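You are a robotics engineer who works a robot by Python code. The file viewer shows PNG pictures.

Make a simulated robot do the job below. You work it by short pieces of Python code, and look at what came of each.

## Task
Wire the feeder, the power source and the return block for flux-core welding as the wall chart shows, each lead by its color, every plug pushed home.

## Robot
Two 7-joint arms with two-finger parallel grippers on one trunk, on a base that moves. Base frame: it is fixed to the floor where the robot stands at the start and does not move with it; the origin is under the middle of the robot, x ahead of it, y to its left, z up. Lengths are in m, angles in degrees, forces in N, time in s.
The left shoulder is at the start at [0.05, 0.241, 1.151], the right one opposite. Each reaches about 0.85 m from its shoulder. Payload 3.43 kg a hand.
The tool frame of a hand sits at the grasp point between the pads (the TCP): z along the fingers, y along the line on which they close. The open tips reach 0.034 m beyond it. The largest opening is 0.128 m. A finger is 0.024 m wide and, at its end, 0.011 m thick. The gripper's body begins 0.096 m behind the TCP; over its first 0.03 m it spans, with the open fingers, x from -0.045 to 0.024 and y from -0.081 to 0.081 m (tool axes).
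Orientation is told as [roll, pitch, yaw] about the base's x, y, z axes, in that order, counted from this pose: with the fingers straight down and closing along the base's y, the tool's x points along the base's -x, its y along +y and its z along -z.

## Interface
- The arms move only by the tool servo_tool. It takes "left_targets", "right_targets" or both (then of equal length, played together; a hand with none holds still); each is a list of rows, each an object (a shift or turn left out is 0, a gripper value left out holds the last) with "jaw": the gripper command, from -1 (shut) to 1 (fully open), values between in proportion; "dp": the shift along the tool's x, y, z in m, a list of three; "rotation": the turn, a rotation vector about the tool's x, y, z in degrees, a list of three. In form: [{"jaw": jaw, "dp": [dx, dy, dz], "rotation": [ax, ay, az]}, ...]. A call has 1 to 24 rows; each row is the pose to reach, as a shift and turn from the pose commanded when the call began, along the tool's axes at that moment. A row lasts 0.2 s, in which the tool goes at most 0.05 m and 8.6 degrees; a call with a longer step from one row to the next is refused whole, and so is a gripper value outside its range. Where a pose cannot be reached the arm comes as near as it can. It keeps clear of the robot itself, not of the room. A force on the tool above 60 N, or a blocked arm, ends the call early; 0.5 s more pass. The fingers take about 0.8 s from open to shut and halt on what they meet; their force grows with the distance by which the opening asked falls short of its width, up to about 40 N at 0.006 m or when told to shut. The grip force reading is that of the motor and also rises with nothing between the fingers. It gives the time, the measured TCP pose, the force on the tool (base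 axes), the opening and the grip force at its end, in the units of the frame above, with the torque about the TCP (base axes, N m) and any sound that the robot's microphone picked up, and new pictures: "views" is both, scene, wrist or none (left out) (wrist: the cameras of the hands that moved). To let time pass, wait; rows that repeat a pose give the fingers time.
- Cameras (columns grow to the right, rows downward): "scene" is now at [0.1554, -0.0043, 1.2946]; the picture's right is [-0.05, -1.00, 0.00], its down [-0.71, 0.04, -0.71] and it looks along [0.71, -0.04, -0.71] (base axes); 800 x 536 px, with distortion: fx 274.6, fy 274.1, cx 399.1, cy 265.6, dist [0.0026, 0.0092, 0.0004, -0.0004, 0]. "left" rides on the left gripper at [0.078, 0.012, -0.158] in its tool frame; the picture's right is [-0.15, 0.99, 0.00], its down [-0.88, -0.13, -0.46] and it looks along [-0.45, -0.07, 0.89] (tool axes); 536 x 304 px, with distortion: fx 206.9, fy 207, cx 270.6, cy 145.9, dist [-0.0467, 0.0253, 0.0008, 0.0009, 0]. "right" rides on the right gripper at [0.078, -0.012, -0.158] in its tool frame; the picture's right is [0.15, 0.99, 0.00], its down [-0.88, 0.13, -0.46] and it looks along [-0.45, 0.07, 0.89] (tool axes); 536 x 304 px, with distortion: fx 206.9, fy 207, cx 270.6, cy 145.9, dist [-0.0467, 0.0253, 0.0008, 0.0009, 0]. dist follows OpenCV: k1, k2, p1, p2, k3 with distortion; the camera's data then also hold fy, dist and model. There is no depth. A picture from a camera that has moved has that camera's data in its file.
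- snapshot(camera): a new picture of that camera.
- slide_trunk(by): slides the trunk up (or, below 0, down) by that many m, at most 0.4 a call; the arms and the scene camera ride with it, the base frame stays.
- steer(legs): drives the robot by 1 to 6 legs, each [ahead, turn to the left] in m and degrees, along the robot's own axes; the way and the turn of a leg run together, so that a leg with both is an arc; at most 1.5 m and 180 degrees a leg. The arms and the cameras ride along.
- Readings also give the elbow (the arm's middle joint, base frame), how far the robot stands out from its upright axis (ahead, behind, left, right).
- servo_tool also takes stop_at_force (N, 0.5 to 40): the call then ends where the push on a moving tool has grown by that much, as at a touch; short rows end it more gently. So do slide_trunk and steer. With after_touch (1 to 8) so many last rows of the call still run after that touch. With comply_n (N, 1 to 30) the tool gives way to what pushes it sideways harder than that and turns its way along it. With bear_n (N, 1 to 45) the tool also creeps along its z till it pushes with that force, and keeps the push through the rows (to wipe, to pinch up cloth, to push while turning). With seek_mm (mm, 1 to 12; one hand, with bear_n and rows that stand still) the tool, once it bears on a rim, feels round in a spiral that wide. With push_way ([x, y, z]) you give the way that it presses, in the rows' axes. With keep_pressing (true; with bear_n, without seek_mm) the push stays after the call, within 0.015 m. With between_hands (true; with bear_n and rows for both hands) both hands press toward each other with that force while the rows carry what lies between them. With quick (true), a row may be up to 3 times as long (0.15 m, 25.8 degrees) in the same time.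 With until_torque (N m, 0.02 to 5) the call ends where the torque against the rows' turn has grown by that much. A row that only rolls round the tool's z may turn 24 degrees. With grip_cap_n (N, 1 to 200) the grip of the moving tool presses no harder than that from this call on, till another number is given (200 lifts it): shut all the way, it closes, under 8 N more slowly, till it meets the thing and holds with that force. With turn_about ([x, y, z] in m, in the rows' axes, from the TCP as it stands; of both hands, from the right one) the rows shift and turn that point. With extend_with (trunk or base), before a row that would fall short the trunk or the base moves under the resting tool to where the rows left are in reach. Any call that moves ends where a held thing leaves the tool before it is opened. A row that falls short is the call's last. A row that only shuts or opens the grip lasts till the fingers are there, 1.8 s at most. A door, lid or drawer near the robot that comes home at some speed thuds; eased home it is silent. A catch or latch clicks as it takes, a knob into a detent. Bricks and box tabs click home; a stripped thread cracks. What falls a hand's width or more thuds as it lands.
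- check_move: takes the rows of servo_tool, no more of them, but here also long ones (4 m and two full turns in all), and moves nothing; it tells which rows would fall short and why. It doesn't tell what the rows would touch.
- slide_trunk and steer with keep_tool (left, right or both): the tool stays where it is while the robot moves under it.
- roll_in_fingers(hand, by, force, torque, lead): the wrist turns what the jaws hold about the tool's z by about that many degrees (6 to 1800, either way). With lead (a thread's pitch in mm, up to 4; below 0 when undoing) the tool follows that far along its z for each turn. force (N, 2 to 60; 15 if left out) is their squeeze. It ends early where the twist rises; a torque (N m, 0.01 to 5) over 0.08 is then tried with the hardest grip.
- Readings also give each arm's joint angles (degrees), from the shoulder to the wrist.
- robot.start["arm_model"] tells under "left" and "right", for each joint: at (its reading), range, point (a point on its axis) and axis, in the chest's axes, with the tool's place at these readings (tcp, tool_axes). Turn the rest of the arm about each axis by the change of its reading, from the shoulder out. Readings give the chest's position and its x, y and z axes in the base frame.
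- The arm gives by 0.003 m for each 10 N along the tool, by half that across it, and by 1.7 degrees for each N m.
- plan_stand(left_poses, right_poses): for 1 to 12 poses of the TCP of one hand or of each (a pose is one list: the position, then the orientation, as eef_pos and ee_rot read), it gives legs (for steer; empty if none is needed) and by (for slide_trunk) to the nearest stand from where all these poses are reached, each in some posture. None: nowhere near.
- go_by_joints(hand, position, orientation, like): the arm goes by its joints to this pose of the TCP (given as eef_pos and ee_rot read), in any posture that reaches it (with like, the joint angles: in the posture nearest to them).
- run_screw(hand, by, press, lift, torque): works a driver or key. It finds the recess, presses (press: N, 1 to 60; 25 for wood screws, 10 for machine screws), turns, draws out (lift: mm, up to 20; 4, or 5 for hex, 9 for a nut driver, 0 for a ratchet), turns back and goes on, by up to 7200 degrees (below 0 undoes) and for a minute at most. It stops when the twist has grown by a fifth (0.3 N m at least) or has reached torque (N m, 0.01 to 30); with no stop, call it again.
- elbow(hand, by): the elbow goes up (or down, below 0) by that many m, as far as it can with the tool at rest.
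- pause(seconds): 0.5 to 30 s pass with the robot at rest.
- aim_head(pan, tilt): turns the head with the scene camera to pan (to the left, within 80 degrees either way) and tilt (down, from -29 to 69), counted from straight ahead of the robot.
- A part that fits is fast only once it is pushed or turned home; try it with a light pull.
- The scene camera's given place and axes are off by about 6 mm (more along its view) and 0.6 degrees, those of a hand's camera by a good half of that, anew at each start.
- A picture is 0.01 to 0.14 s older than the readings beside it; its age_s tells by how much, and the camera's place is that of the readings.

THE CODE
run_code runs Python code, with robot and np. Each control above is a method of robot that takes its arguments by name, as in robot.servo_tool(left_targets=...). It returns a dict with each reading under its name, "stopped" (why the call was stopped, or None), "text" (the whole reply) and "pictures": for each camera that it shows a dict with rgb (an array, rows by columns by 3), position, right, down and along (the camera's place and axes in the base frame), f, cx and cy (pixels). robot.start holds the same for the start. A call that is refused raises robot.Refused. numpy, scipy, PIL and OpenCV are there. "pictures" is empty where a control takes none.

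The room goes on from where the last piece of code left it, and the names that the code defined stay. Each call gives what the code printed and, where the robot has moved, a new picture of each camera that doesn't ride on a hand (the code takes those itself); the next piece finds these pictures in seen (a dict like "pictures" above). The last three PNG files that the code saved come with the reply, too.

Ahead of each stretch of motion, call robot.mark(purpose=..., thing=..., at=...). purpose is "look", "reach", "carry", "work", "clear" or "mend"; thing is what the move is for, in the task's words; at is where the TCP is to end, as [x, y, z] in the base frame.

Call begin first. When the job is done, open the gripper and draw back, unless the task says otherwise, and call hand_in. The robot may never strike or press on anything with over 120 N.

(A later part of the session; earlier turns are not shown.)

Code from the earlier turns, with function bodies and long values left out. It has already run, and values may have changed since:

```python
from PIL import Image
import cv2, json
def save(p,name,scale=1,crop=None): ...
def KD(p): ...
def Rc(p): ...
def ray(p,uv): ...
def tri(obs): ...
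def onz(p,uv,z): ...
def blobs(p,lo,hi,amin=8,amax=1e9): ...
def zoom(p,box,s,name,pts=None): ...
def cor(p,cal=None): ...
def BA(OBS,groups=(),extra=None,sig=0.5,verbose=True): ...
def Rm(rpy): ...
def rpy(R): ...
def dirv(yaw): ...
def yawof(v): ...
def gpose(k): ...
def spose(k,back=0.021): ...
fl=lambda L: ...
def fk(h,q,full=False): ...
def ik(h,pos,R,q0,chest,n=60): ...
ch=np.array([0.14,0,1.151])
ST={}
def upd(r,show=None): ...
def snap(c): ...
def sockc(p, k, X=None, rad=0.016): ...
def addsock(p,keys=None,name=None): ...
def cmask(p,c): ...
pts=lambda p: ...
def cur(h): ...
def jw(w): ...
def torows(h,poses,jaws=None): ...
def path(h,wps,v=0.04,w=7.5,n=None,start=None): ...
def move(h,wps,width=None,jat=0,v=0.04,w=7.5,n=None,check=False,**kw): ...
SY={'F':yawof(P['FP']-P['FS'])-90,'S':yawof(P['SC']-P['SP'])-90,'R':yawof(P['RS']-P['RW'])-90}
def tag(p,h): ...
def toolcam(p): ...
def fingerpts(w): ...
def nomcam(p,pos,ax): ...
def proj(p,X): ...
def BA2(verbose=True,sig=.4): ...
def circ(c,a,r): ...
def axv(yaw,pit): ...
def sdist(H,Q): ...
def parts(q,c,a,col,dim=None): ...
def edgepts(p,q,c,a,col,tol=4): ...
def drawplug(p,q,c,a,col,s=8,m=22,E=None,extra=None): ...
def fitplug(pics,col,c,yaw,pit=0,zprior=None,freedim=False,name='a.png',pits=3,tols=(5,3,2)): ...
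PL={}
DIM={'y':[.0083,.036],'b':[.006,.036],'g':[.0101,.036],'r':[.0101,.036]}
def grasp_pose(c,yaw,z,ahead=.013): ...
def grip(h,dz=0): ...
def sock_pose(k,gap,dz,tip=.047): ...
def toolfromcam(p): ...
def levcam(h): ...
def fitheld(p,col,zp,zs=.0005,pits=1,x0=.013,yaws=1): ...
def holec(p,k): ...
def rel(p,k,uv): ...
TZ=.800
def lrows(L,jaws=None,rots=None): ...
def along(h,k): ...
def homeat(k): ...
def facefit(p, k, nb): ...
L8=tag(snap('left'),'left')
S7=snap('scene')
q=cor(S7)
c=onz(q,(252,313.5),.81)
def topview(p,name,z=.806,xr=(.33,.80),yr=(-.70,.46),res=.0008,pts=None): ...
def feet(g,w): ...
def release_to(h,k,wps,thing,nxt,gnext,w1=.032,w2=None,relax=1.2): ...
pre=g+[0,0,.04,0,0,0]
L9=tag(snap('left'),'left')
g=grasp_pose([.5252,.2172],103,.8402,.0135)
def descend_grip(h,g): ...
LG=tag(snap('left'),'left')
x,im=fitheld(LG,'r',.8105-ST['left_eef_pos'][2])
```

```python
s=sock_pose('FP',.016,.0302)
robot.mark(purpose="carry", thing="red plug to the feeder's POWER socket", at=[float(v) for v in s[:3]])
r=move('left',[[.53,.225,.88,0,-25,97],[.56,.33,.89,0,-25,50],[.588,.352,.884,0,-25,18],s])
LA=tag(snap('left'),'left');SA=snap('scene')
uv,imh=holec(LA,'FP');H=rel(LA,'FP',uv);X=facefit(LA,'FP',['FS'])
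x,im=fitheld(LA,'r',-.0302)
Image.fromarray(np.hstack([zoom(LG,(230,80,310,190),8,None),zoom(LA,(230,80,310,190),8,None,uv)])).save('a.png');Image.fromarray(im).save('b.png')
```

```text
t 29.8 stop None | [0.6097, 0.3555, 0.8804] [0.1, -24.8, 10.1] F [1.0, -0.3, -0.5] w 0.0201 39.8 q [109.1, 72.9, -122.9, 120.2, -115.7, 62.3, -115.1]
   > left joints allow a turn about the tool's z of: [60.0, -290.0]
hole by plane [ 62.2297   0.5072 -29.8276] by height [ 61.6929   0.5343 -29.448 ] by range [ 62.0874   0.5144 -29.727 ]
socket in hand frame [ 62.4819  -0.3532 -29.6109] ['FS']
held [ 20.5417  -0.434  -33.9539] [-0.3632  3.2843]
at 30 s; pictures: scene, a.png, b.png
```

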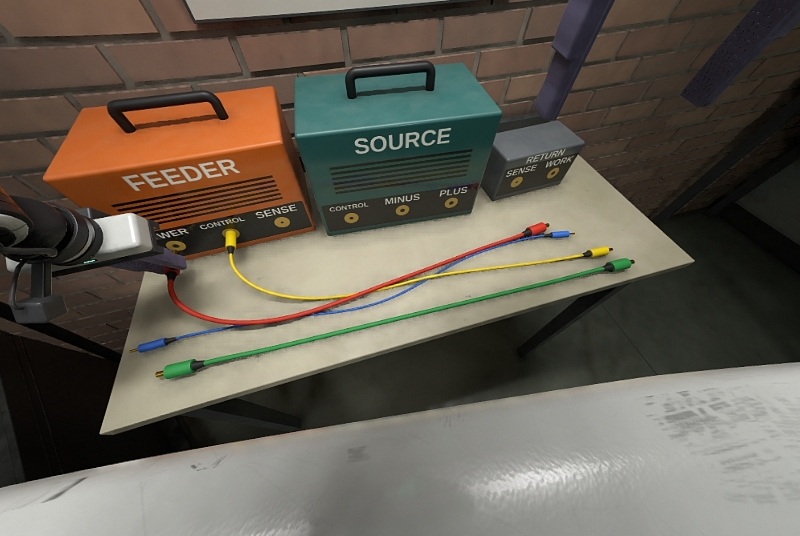

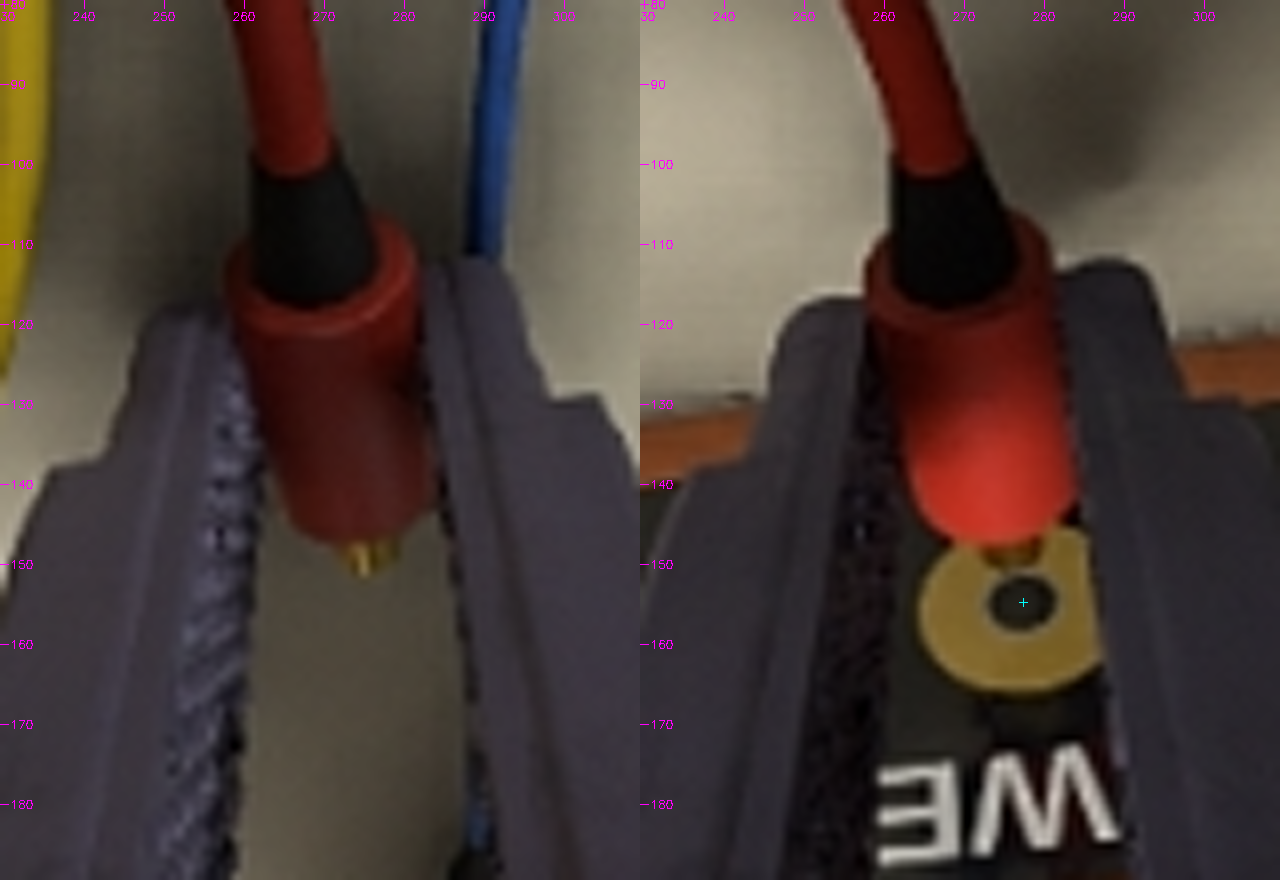

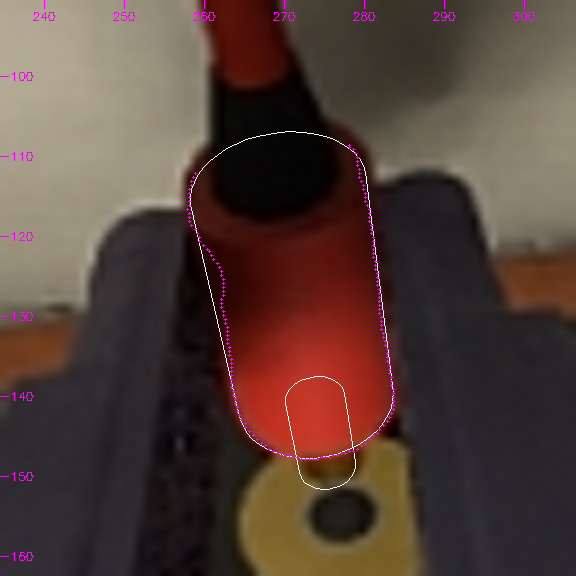

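```python
def push(h,k,dy,dz,travel,F=30,over=13,rots=None):
    xs=list(np.arange(12,travel+over,3.5))+[travel+over]
    r=upd(robot.servo_tool(**{h+'_targets':lrows([(4,dy*.65,dz*.65),(8,dy,dz)]+[(x,dy,dz) for x in xs],rots=rots)},stop_at_force=F),h);along(h,k);return r
robot.mark(purpose="work", thing="red plug into the feeder's POWER socket", at=homeat('FP'))
r=push('left','FP',.5,.5,29)
LH=tag(snap('left'),'left');X=facefit(LH,'FP',['FS'])
zoom(LH,(245,100,305,170),12,'a.png',proj(levcam('left'),circ(X,np.array([1.,0,0]),.015)[::2]));
```

```text
t 32.4 stop None | [0.6382, 0.3612, 0.8795] [0.3, -23.7, 9.9] F [-20.5, -2.4, 3.9] w 0.02 39.9 q [107.6, 68.0, -121.4, 111.8, -110.6, 60.5, -119.8]
   > left joints allow a turn about the tool's z of: [50.0, -290.0]
   > heard: snap
socket rel TCP mm [ 31.7  -0.9 -29.4] F [-20.6   1.2   3.9]
socket in hand frame [ 32.5744   0.0105 -29.1439] ['FS']
at 32 s; pictures: scene, a.png
```

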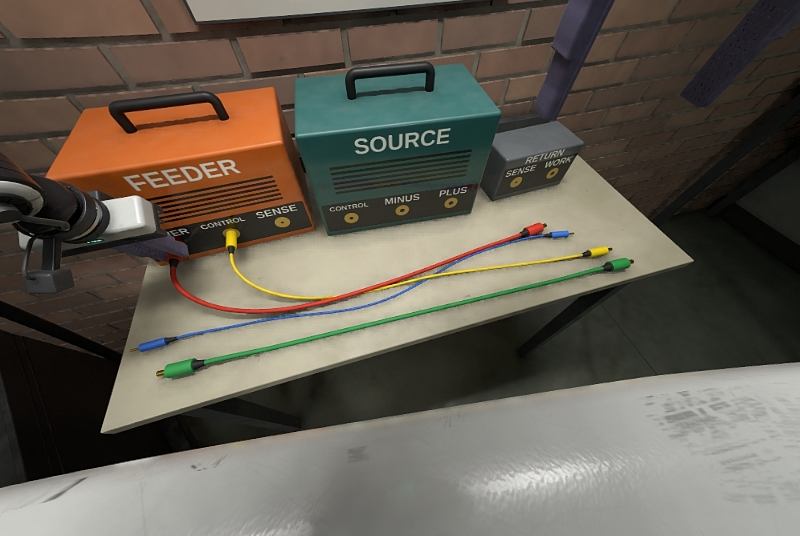

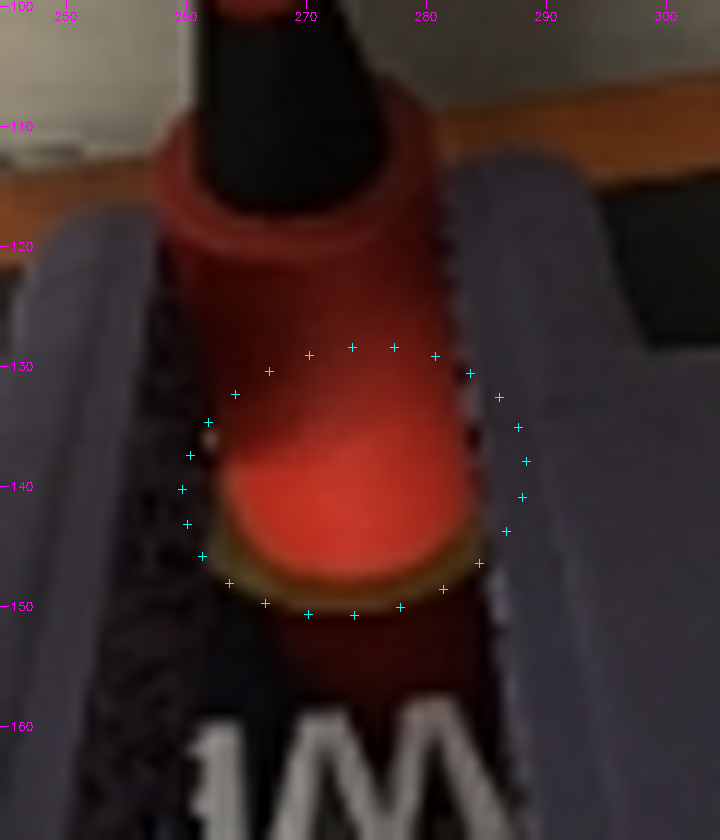

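```python
def pull(h,k,thing,extra=3.8):
    n=dirv(SY[k[0]]);F=-np.array(ST[h+'_ft_force'])@n;d=(F+extra)/2.0;p0=cur(h)[0]
    robot.mark(purpose="work", thing=thing+", light pull to check it", at=homeat(k))
    r=upd(robot.servo_tool(**{h+'_targets':lrows([(-d*f,0,0) for f in(.45,.8,1)])}),h);along(h,k)
    return np.array(ST[h+'_ft_force'])@n,(p0-cur(h)[0])@n
F,mv=pull('left','FP',"red plug");print(F,mv)
assert F>1.5 and mv<.0025
SA=snap('scene');x,_=fitplug([SA],'b',onz(cor(SA),(151,346),.806),100,zprior=.806,pits=1,name=None);PL['bL']=x
g=grasp_pose(x[:2],x[3],.8362);pre=g+[0,0,.04,0,0,0]
r=release_to('left','FP',[[.565,.357,.92,0,-25,35],[.502,.36,.905,0,-25,90],pre],"red plug in the feeder's POWER socket","blue lead's left plug",g,w1=.034)
LB_=tag(snap('left'),'left')
x,_=fitplug([LB_,SA],'b',PL['bL'][:3],PL['bL'][3],zprior=.806,pits=.5,name='b.png');PL['bL']=x
save(LB_,'l.png',2)
```

```text
t 33.4 stop None | [0.6374, 0.3621, 0.8793] [0.0, -24.8, 9.9] F [2.2, 1.0, -3.3] w 0.02 39.9 q [108.7, 68.9, -123.1, 113.6, -112.8, 59.6, -118.0]
   > left joints allow a turn about the tool's z of: [60.0, -290.0]
socket rel TCP mm [ 32.4  -1.9 -29.2] F [ 2.3  0.6 -3.3]
2.340014055719789 0.0006319217443976361
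b c [0.4899 0.3785 0.806 ] yaw,pitch [100.  -0.] dim [ 5.9 37. ] cost 0.9
t 34.1 stop None | [0.6367, 0.3603, 0.8805] [0.0, -24.9, 9.9] F [0.3, 0.2, 0.6] w 0.0341 0.1 q [108.8, 68.9, -123.0, 113.8, -112.8, 59.8, -117.9]
   > left_mean force: [1.37, 0.43, -1.44]
   > right_mean force: [0.1, 0.14, 0.03]
   > left joints allow a turn about the tool's z of: [60.0, -290.0]
t 37.4 stop None | [0.4922, 0.3655, 0.8752] [0.0, -24.8, 100.4] F [-0.2, -0.2, -0.9] w 0.0341 0.0 q [105.9, 61.5, -120.8, 123.0, -100.9, 95.3, -18.7]
   > left joints allow a turn about the tool's z of: [150.0, -190.0]
b c [0.4888 0.3779 0.8066] yaw,pitch [99.8 -0.1] dim [ 6. 37.] cost 2.8
at 37 s; pictures: scene, b.png, l.png
```

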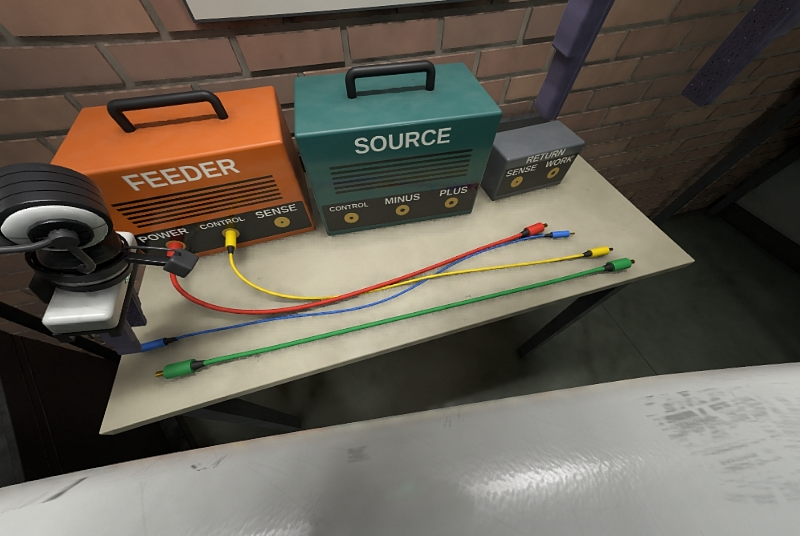

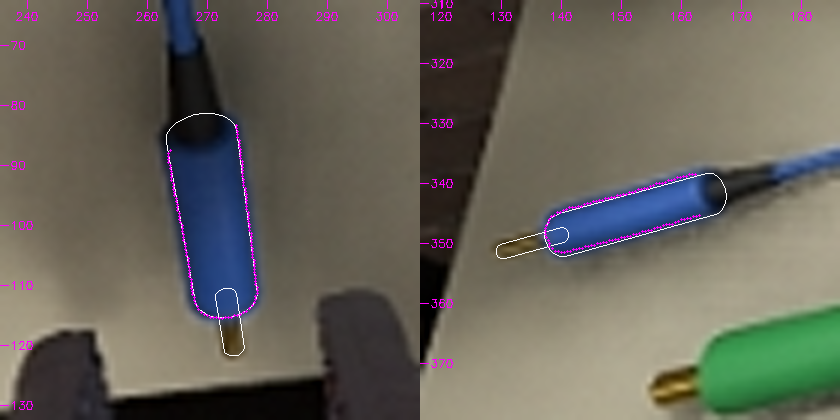

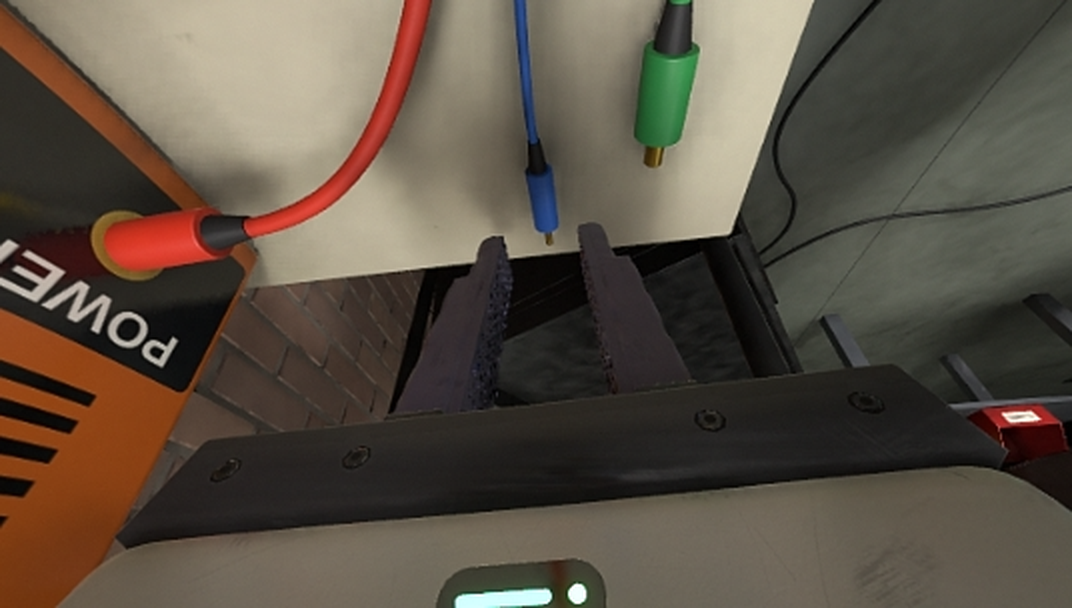

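```python
def hsnap(h):
    p=snap(h);a,b=toolfromcam(p)
    if ST.get('avg')!=(h,ST['clock']):
        ST[h+'_eef_pos']=(np.array(ST[h+'_eef_pos'])+a)/2;ST[h+'_ee_rot']=(np.array(ST[h+'_ee_rot'])+b)/2;ST['avg']=(h,ST['clock'])
    return tag(p,h)
hsnap('left')
g=grasp_pose(PL['bL'][:2],PL['bL'][3],.8359,.013)
r=descend_grip('left',g)
LG=hsnap('left');zp=.806-ST['left_eef_pos'][2];print(zp)
assert .008<ST['left_width']<.014
x,im=fitheld(LG,'b',zp)
s=sock_pose('FS',.016,-zp)
robot.mark(purpose="carry", thing="blue plug to the feeder's SENSE socket", at=[float(v) for v in s[:3]])
r=move('left',[[.498,.345,.88,0,-25,92],[.565,.19,.90,0,-25,42],[.615,.156,.886,0,-25,16],s])
LA=hsnap('left');SA=snap('scene')
uv,imh=holec(LA,'FS');H=rel(LA,'FS',uv);X=facefit(LA,'FS',['SC','SM'])
Image.fromarray(np.hstack([zoom(LG,(230,80,310,190),8,None),zoom(LA,(230,80,310,190),8,None,uv)])).save('a.png');Image.fromarray(im).save('b.png')
```

```text
t 39.4 stop None | [0.4905, 0.3636, 0.8364] [-0.1, -25.2, 99.6] F [-0.7, 0.0, 0.1] w 0.0127 40.2 q [100.4, 59.7, -122.8, 121.9, -106.2, 91.2, -16.5]
   > left joints allow a turn about the tool's z of: [150.0, -190.0]
-0.03045222053337282
held [ 13.5469  -0.3338 -30.4265] [-1.3677  0.102 ]
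t 42.7 stop None | [0.6421, 0.1574, 0.8811] [-0.2, -24.9, 10.2] F [0.3, 0.2, 0.6] w 0.0127 39.9 q [103.3, 35.3, -116.3, 112.7, -113.6, 68.5, -85.6]
   > left joints allow a turn about the tool's z of: [90.0, -300.0]
hole by plane [ 63.0603   0.687  -31.2558] by height [ 61.8492   0.7466 -30.3941] by range [ 62.5954   0.7099 -30.925 ]
socket in hand frame [ 62.7187   0.8125 -30.6096] ['SC', 'SM']
at 43 s; pictures: scene, a.png, b.png
```

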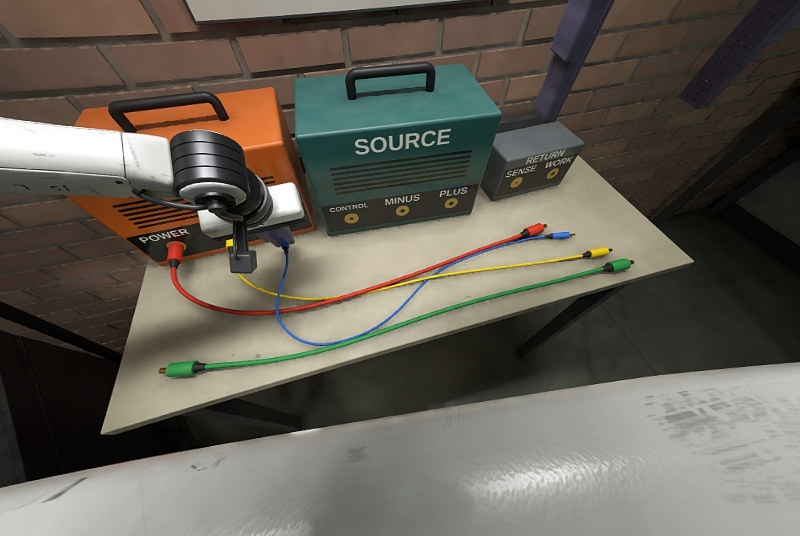

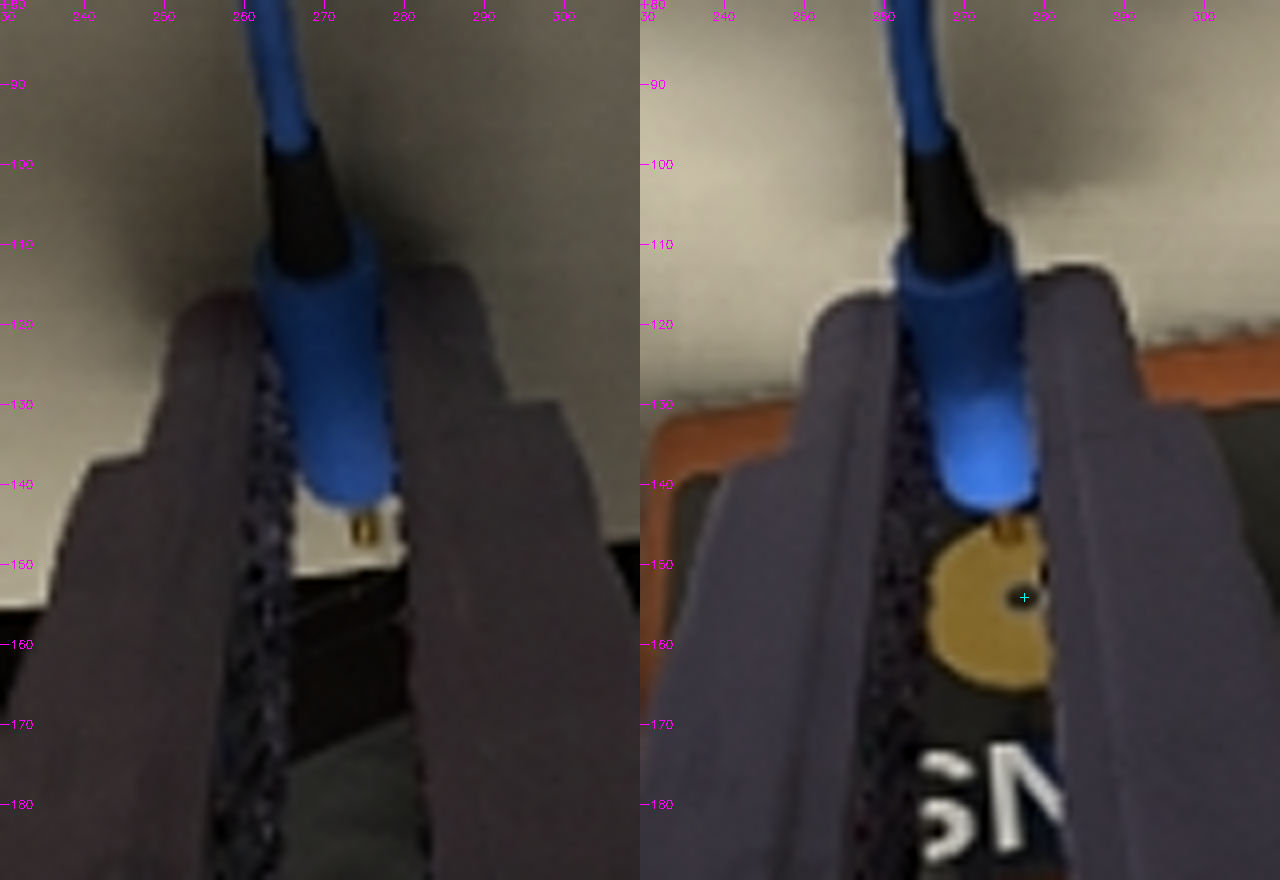

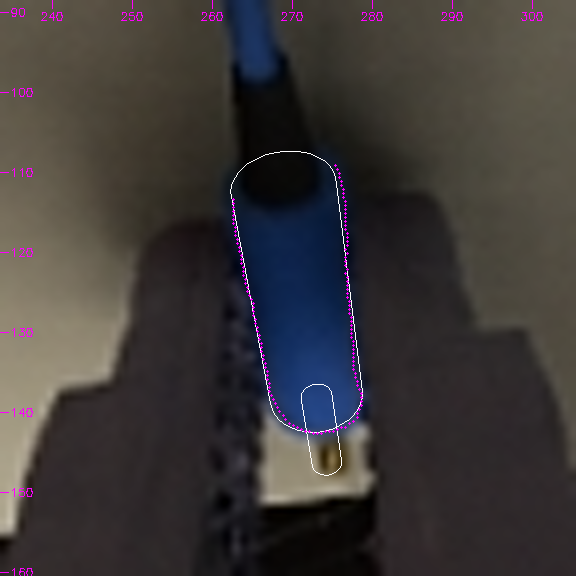

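```python
DIM['b'][0]=.0065
print(onz(levcam('left'),(275.4,146),-.030)*1000)
robot.mark(purpose="work", thing="blue plug into the feeder's SENSE socket", at=homeat('FS'))
r=push('left','FS',.7,-.6,31.5,over=12)
LH=hsnap('left');X=facefit(LH,'FS',['SC','SM'])
zoom(LH,(245,100,305,170),12,'a.png',proj(levcam('left'),circ(X,np.array([1.,0,0]),.015)[::2]));
SA=snap('scene');topview(SA,'b.png');
```

```text
[ 45.5521   0.1052 -30.    ]
t 45.4 stop None | [0.6744, 0.1631, 0.8813] [0.1, -23.7, 9.7] F [-18.0, -1.5, 3.3] w 0.0127 39.9 q [102.0, 34.0, -115.5, 104.1, -109.7, 66.2, -93.9]
   > left joints allow a turn about the tool's z of: [80.0, -310.0]
   > heard: snap
socket rel TCP mm [ 30.4   0.7 -31. ] F [-18.    1.6   3.3]
socket in hand frame [ 30.7977  -0.2547 -29.7486] ['SC']
at 45 s; pictures: scene, a.png, b.png
```

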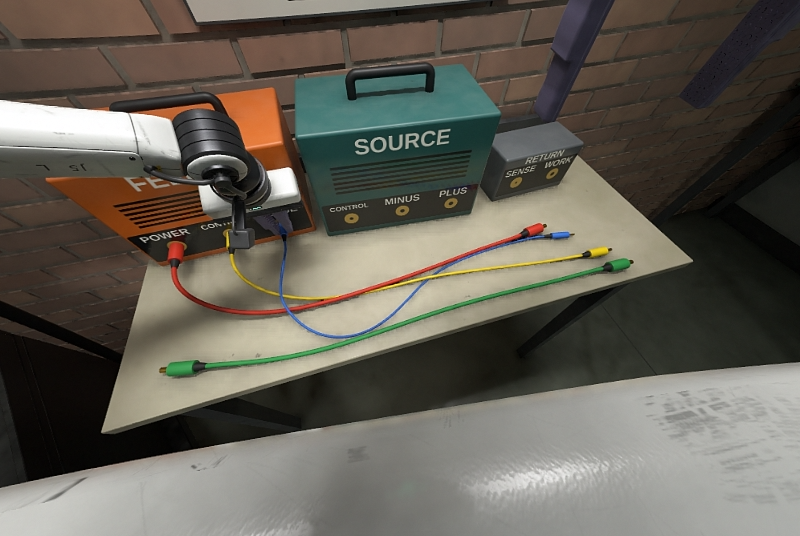

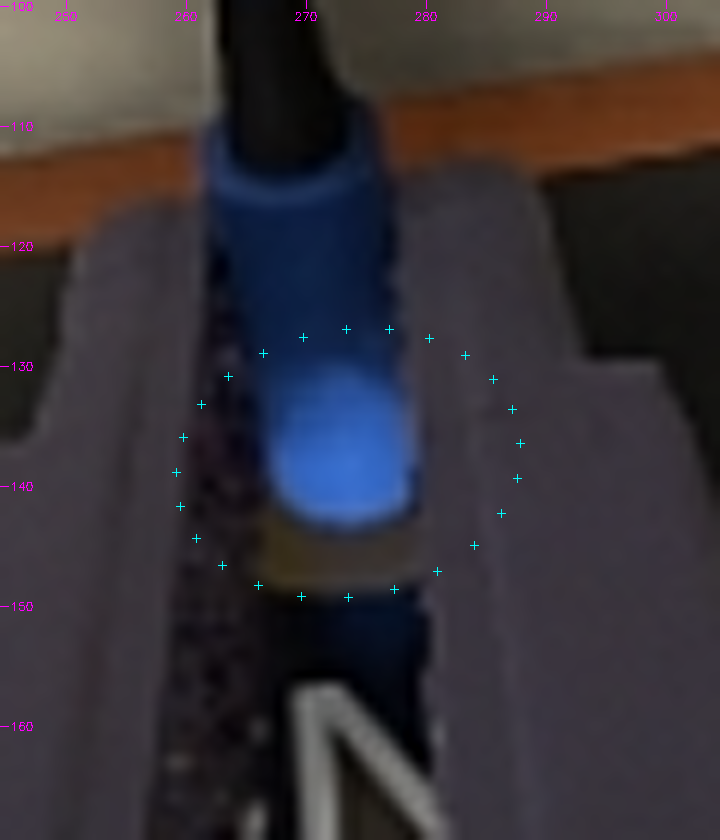

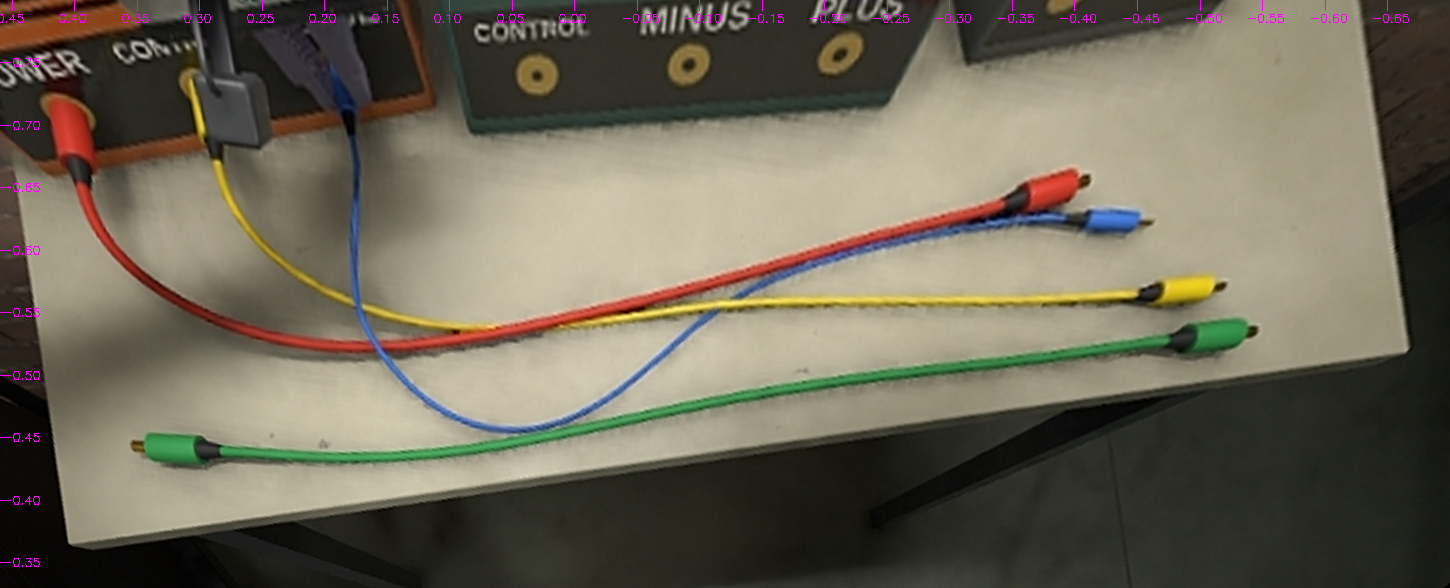

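```python
F,mv=pull('left','FS',"blue plug");print(F,mv)
assert F>1.5 and mv<.0025
SA=snap('scene');x,_=fitplug([SA],'g',onz(cor(SA),(180,369),.8105),90,zprior=.8105,pits=1,name=None);PL['gL']=x
g=grasp_pose(x[:2],x[3],.8368);pre=g+[0,0,.04,0,0,0]
r=release_to('left','FS',[[.59,.19,.925,0,-25,32],[.465,.285,.905,0,-25,80],pre],"blue plug in the feeder's SENSE socket","green lead's left plug",g,w1=.038)
LB_=hsnap('left')
x,_=fitplug([LB_,SA],'g',PL['gL'][:3],PL['gL'][3],zprior=.8105,pits=.5,name='b.png');PL['gL2']=x
save(LB_,'l.png',2)
ch=np.array(ST['chest position']);q=ST['left_joint angles']
for p in([.50,.26,1.07,0,-5,88],[.50,.24,1.10,0,-5,88],[.50,.24,1.10,0,-15,88]):
    print(ik('left',np.array(p[:3]),Rm(p[3:]),q,ch))
```

```text
t 46.2 stop None | [0.6746, 0.1647, 0.8792] [-0.1, -24.6, 9.8] F [0.4, -0.5, -2.6] w 0.0127 40.0 q [102.1, 34.4, -115.6, 105.5, -111.4, 66.3, -92.2]
   > left joints allow a turn about the tool's z of: [80.0, -310.0]
socket rel TCP mm [ 30.   -0.9 -28.9] F [ 0.3 -0.6 -2.6]
0.3072957030099343 -0.0006095357654513734
Traceback (most recent call last):
  File "code33", line 3, in <module>
    assert F>1.5 and mv<.0025
           ^^^^^^^^^^^^^^^^^^
AssertionError
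at 46 s; pictures: scene
```

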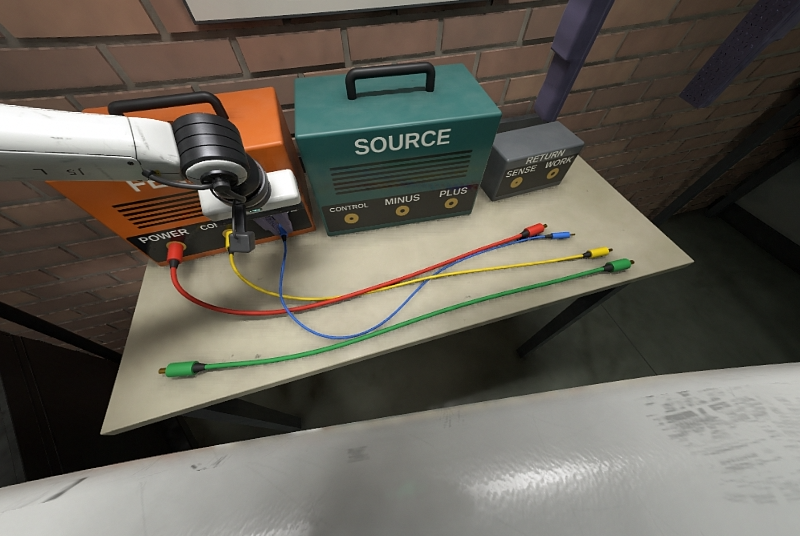

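```python
r=upd(robot.servo_tool(left_targets=lrows([(-2.2,0,0)])),'left');along('left','FS')
X=facefit(hsnap('left'),'FS',['SC','SM'])
assert np.array(ST['left_ft_force'])@dirv(10)>1.5 and X[0]<.032
SA=snap('scene');x,_=fitplug([SA],'g',onz(cor(SA),(180,369),.8105),90,zprior=.8105,pits=1,name=None);PL['gL']=x
g=grasp_pose(x[:2],x[3],.8368);pre=g+[0,0,.04,0,0,0]
r=release_to('left','FS',[[.59,.19,.925,0,-25,32],[.465,.285,.905,0,-25,80],pre],"blue plug in the feeder's SENSE socket","green lead's left plug",g,w1=.038)
LB_=hsnap('left')
x,_=fitplug([LB_,SA],'g',PL['gL'][:3],PL['gL'][3],zprior=.8105,pits=.5,name='b.png');PL['gL2']=x
save(LB_,'l.png',2)
ch=np.array(ST['chest position']);q=ST['left_joint angles']
for p in([.50,.26,1.07,0,-5,88],[.50,.24,1.10,0,-5,88],[.50,.24,1.10,0,-15,88]):
    print(ik('left',np.array(p[:3]),Rm(p[3:]),q,ch))
```

```text
t 46.7 stop None | [0.6744, 0.1647, 0.879] [0.0, -25.0, 9.8] F [5.3, -0.4, -3.6] w 0.0127 39.9 q [102.1, 34.6, -115.7, 105.9, -112.0, 66.3, -91.6]
   > left joints allow a turn about the tool's z of: [90.0, -310.0]
socket rel TCP mm [ 30.2  -0.9 -28.7] F [ 5.2 -1.3 -3.6]
socket in hand frame [ 30.26     0.2078 -28.9882] ['SC']
g c [0.4402 0.3153 0.8104] yaw,pitch [86.8 -0.1] dim [ 9.9 37. ] cost 2.2
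t 47.9 stop None | [0.6736, 0.1647, 0.8794] [0.0, -24.9, 9.9] F [-0.3, 0.2, 0.5] w 0.0375 0.0 q [102.0, 34.6, -115.7, 105.9, -111.9, 66.2, -91.7]
   > left_mean force: [0.94, -0.02, -0.84]
   > right_mean force: [-0.03, 0.02, -0.01]
   > left joints allow a turn about the tool's z of: [80.0, -310.0]
t 50.9 stop None | [0.437, 0.3023, 0.8788] [0.1, -24.9, 86.9] F [0.1, -0.7, -0.3] w 0.0375 0.1 q [105.0, 53.9, -121.2, 139.2, -102.3, 95.6, -8.2]
   > left joints allow a turn about the tool's z of: [160.0, -180.0]
g c [0.4405 0.3148 0.8112] yaw,pitch [87.1  0. ] dim [10.1 37. ] cost 5.2
(array([ 126.1661,   57.3033, -101.2933,  118.9371,  -66.3542,  101.978 ,
        -30.9587]), np.float64(1.2013198335348476e-16), array([0.3421, 0.4911, 1.2562]))
(array([ 129.8549,   52.4749, -100.7662,  115.4789,  -61.7106,  103.1928,
        -29.3548]), np.float64(1.695528181150112e-16), array([0.3506, 0.4748, 1.2789]))
(array([ 133.5216,   45.1659, -106.0337,  115.5023,  -62.9541,  105.4429,
        -26.4477]), np.float64(2.010077218644648e-16), array([0.3634, 0.4472, 1.3067]))
at 51 s; pictures: scene, b.png, l.png
```

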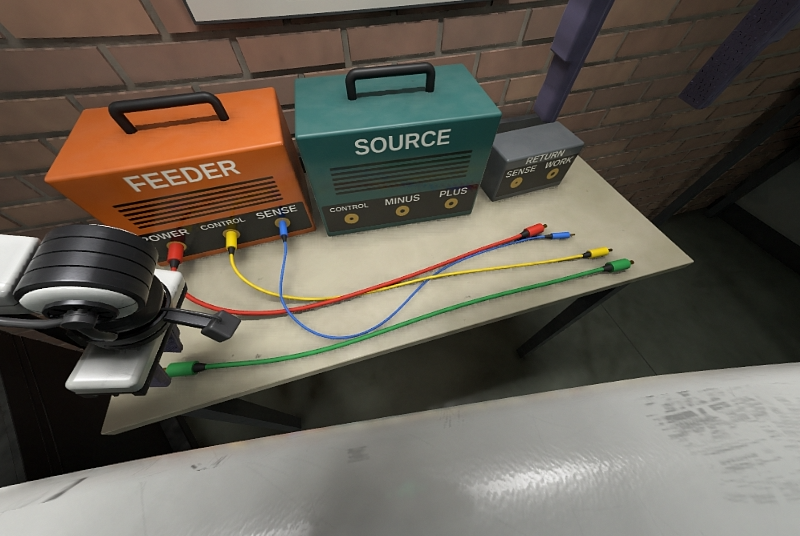

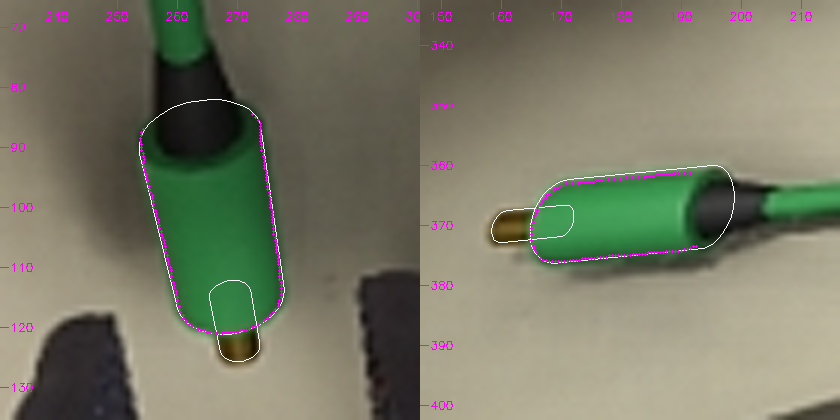

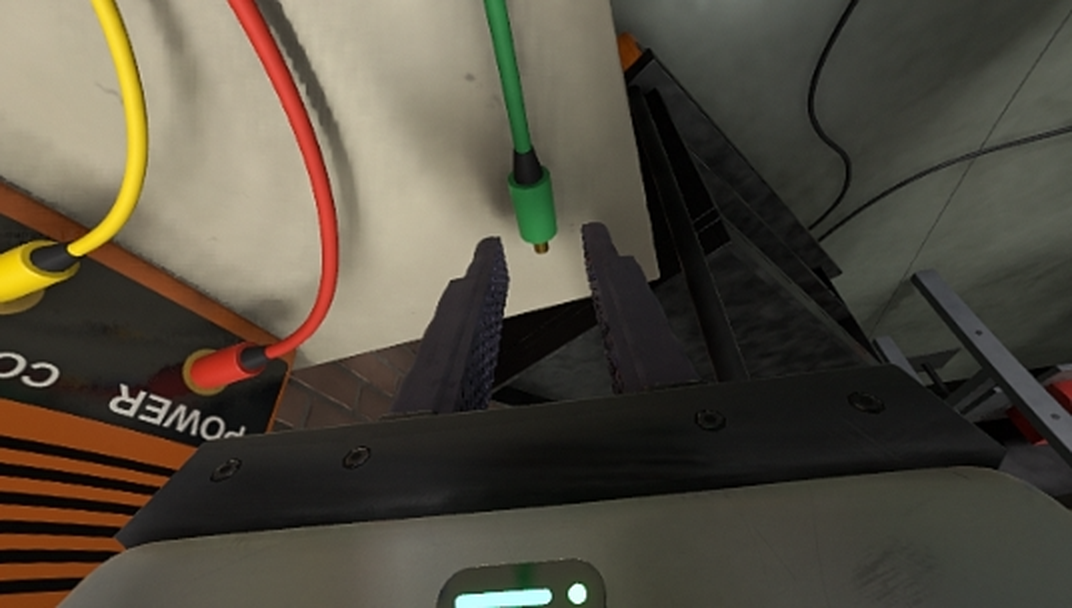

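```python
g=grasp_pose([.4404,.3153],87,.8365,.013)
r=descend_grip('left',g)
LGg=hsnap('left');zpg=.8105-ST['left_eef_pos'][2];print(zpg,ST['left_ee_rot'])
assert .017<ST['left_width']<.023
xg,im=fitheld(LGg,'g',zpg)
hold=[.505,.275,1.07,0,-12,90]
robot.mark(purpose="carry", thing="green lead's left plug, held up clear of the other leads", at=hold[:3])
r=move('left',[[.45,.30,.93,0,-22,88],hold],v=.03)
LA=hsnap('left');SA=snap('scene');RA=hsnap('right')
save(RA,'r.png',2);topview(SA,'b.png');
```

```text
t 52.9 stop None | [0.4401, 0.3022, 0.8366] [0.2, -24.9, 86.8] F [-0.1, 0.0, 0.5] w 0.0206 40.4 q [98.7, 52.2, -124.2, 135.8, -109.6, 92.0, -7.1]
   > left joints allow a turn about the tool's z of: [170.0, -180.0]
-0.025595883812398745 [  0.2051 -24.8973  86.8422]
held [ 13.0679  -0.0444 -25.8658] [-0.3122 -0.0945]
t 55.3 stop None | [0.5036, 0.2739, 1.0708] [-0.1, -12.2, 89.6] F [-0.1, -0.8, -0.6] w 0.0206 39.8 q [125.9, 54.3, -101.8, 118.3, -69.4, 106.6, -28.2]
   > left joints allow a turn about the tool's z of: [140.0, -210.0]
at 56 s; pictures: scene, r.png, b.png
```

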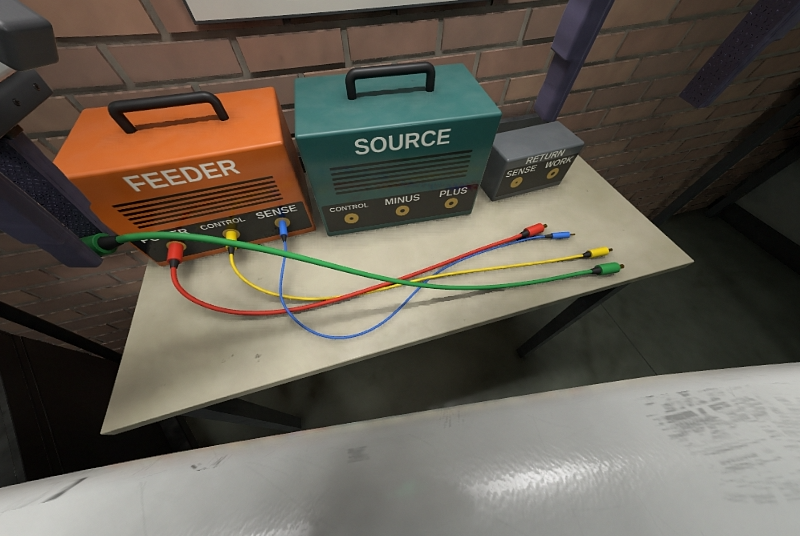

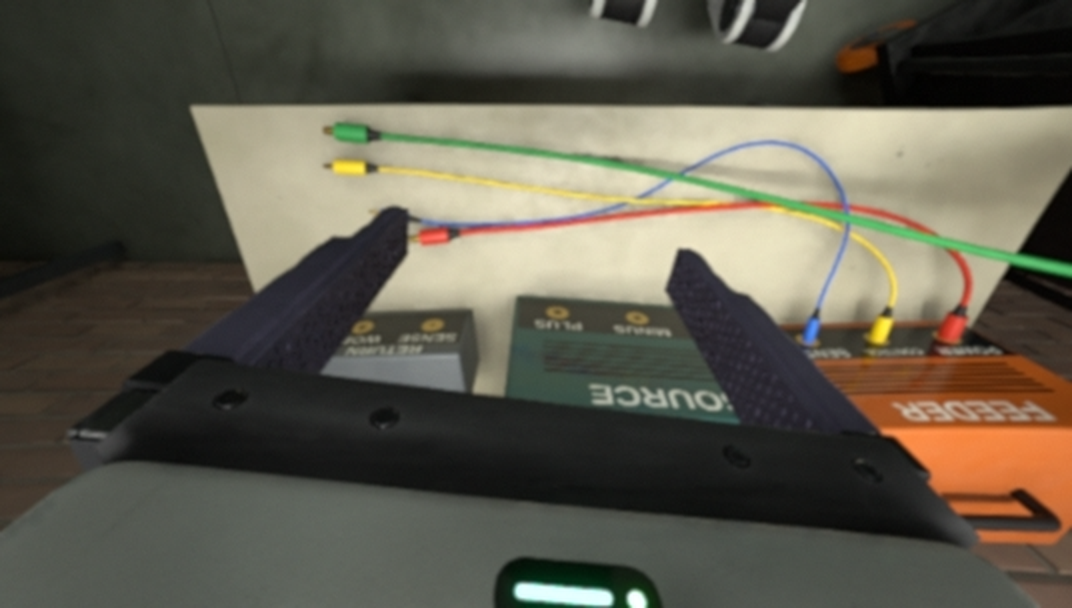

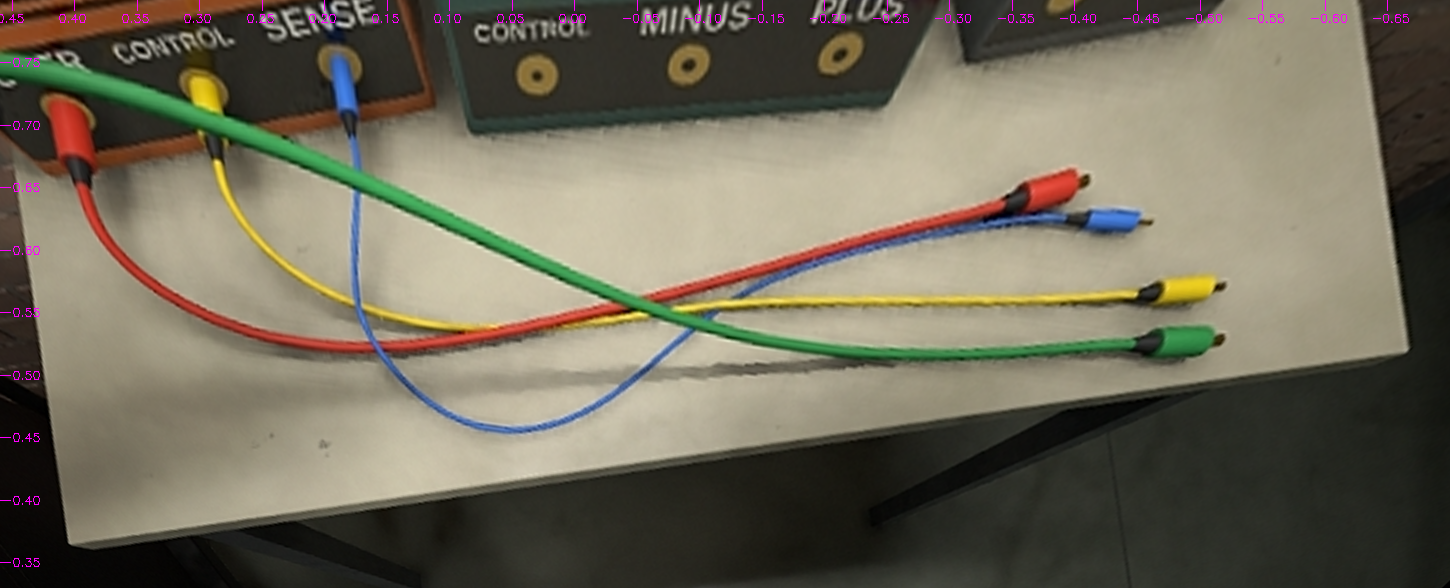

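```python
ims=[]
for k,uv,yw,pics in(('rR',(534,229),-75,[SA,RA]),('bR',(561,236),-92,[SA]),('yR',(597,253),-85,[SA,RA]),('gR',(609,268),-86,[SA,RA])):
    z=TZ+DIM[k[0]][0];x,im=fitplug(pics,k[0],onz(cor(SA),uv,z),yw,zprior=z,pits=.5,name=None);PL[k]=x;ims.append(im[:,:420])
Image.fromarray(np.hstack(ims)).save('a.png')
tgt=[.55,-.36,1.10,0,-18,-55]
qa=np.array(ST['right_joint angles']);qb,e,el=ik('right',np.array(tgt[:3]),Rm(tgt[3:]),[110,60,-95,95,80,-95,110],ch);print(qb,e,el)
for t in np.linspace(0,1,9):
    T,R_,pts_,_=fk('right',qa+(qb-qa)*t,True);print(T+ch,rpy(R_).round(),pts_[3]+ch,pts_[5]+ch)
g=grasp_pose(PL['rR'][:2],PL['rR'][3],.8402,.0135)
q=qb
for p in(g,sock_pose('SM',.016,.03)):
    q,e,el=ik('right',p[:3],Rm(p[3:]),q,ch);print(q.round(),e,el)
```

```text
r c [ 0.6439 -0.3726  0.8106] yaw,pitch [-74.7  -0. ] dim [ 9.7 37. ] cost 5.8
b c [ 0.6243 -0.4268  0.8065] yaw,pitch [-91.7  -0.1] dim [ 5.6 37. ] cost 3.5
y c [ 0.5671 -0.4811  0.8084] yaw,pitch [-84.6   0. ] dim [ 7.8 37. ] cost 3.6
g c [ 0.525  -0.4772  0.8106] yaw,pitch [-87.7  -0. ] dim [ 9.3 37. ] cost 7.3
[ 126.5897   64.6386  -99.4344  113.9464   95.8719 -109.4199  100.7705] 1.8024565789780539e-16 [ 0.3141 -0.5131  1.238 ]
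[ 0.5079 -0.2454  1.1831] [-0.  0. -0.] [ 0.286  -0.4417  1.3686] [ 0.508  -0.2452  1.4191]
[ 0.4939 -0.345   1.1961] [  2.  -5. -21.] [ 0.2153 -0.4795  1.349 ] [ 0.4711 -0.3443  1.431 ]
[ 0.4691 -0.4158  1.1795] [  8.  -5. -38.] [ 0.1667 -0.5107  1.3038] [ 0.4346 -0.4281  1.4126]
[ 0.456  -0.4492  1.141 ] [ 12.  -0. -49.] [ 0.1487 -0.5337  1.2471] [ 0.4175 -0.4819  1.3716]
[ 0.4632 -0.4474  1.0997] [ 14.   5. -54.] [ 0.1622 -0.5475  1.1954] [ 0.4278 -0.498   1.3274]
[ 0.4852 -0.4216  1.0714] [ 13.   7. -55.] [ 0.1998 -0.5517  1.1633] [ 0.4574 -0.4767  1.2992]
[ 0.5112 -0.3883  1.0624] [ 10.   4. -54.] [ 0.2481 -0.5467  1.1601] [ 0.4889 -0.4266  1.2942]
[ 0.5338 -0.3637  1.0721] [  5.  -4. -53.] [ 0.291  -0.5334  1.1871] [ 0.5073 -0.3621  1.3066]
[ 0.55 -0.36  1.1 ] [  0. -18. -55.] [ 0.3141 -0.5131  1.238 ] [ 0.5082 -0.3003  1.3245]
[  87.   50. -103.   97.   65.  -89.  126.] 5.288033648805907e-16 [ 0.4062 -0.4652  1.135 ]
[ 88.  31. -98. 110.  60. -77.  80.] 2.6834649963299257e-16 [ 0.4676 -0.3827  1.1372]
at 56 s; pictures: a.png
```

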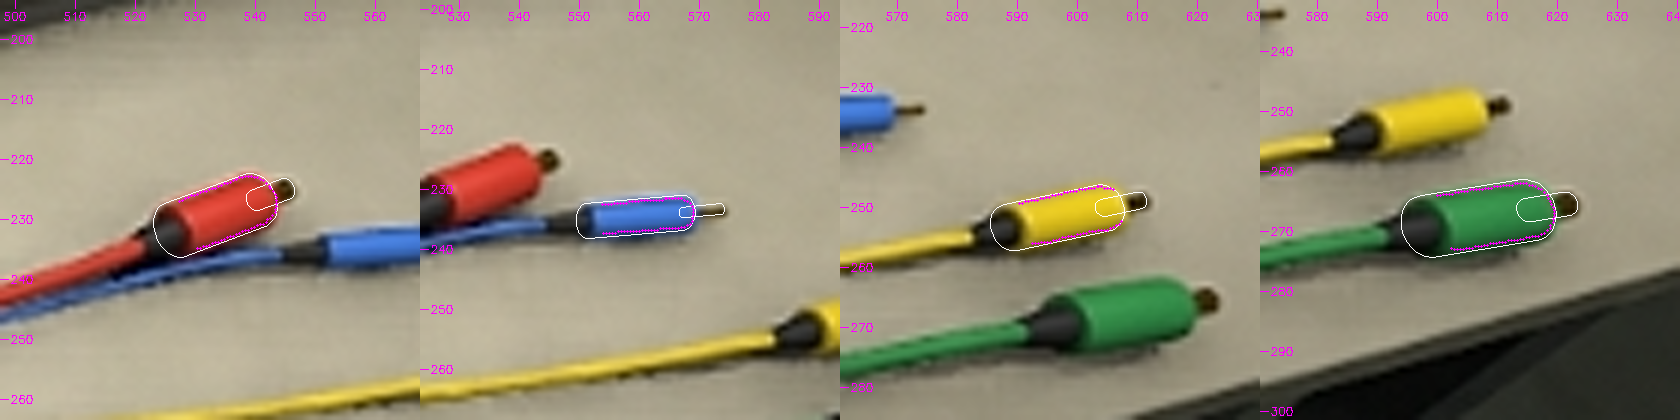

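```python
tgt=[.565,-.365,1.05,0,-20,-60]
qb,e,el=ik('right',np.array(tgt[:3]),Rm(tgt[3:]),[118,60,-102,110,88,-105,108],ch);print(qb)
robot.mark(purpose="reach", thing="red lead's right plug", at=[float(v) for v in g[:3]])
r=upd(robot.go_by_joints(hand='right',position=tgt[:3],orientation=tgt[3:],like=[float(v) for v in qb]),'right')
RB1=hsnap('right')
pre=g+[0,0,.04,0,0,0]
r=move('right',[pre],width=.034,v=.035)
RB_=hsnap('right');SB=snap('scene')
Image.fromarray(np.vstack([addsock(p,['SC','SM','SP','RS','RW']) for p in(RB1,RB_)])).save('c.png')
x,_=fitplug([RB_,SA],'r',PL['rR'][:3],PL['rR'][3],zprior=.8105,pits=.5,name='b.png')
save(RB_,'r.png',2)
```

```text
[ 120.3547   64.6191 -102.3906  115.6782   88.8658 -104.6986  107.0888]
t 60.4 stop None | [0.5645, -0.3657, 1.0501] [-0.1, -19.8, -59.8] F [0.3, -0.3, 0.0] w 0.1281 0.0 q [116.5, 65.0, -97.8, 115.6, 87.9, -106.4, 106.7]
t 62.3 stop None | [0.6401, -0.3596, 0.8789] [0.1, -25.3, -75.2] F [0.2, 0.3, -0.9] w 0.034 0.1 q [95.6, 49.9, -107.9, 98.8, 70.6, -90.3, 125.8]
   > right joints allow a turn about the tool's z of: [50.0, -300.0]
r c [ 0.6426 -0.3709  0.8107] yaw,pitch [-74.9   0.2] dim [10.1 37. ] cost 9.4
at 62 s; pictures: scene, c.png, b.png, r.png
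```

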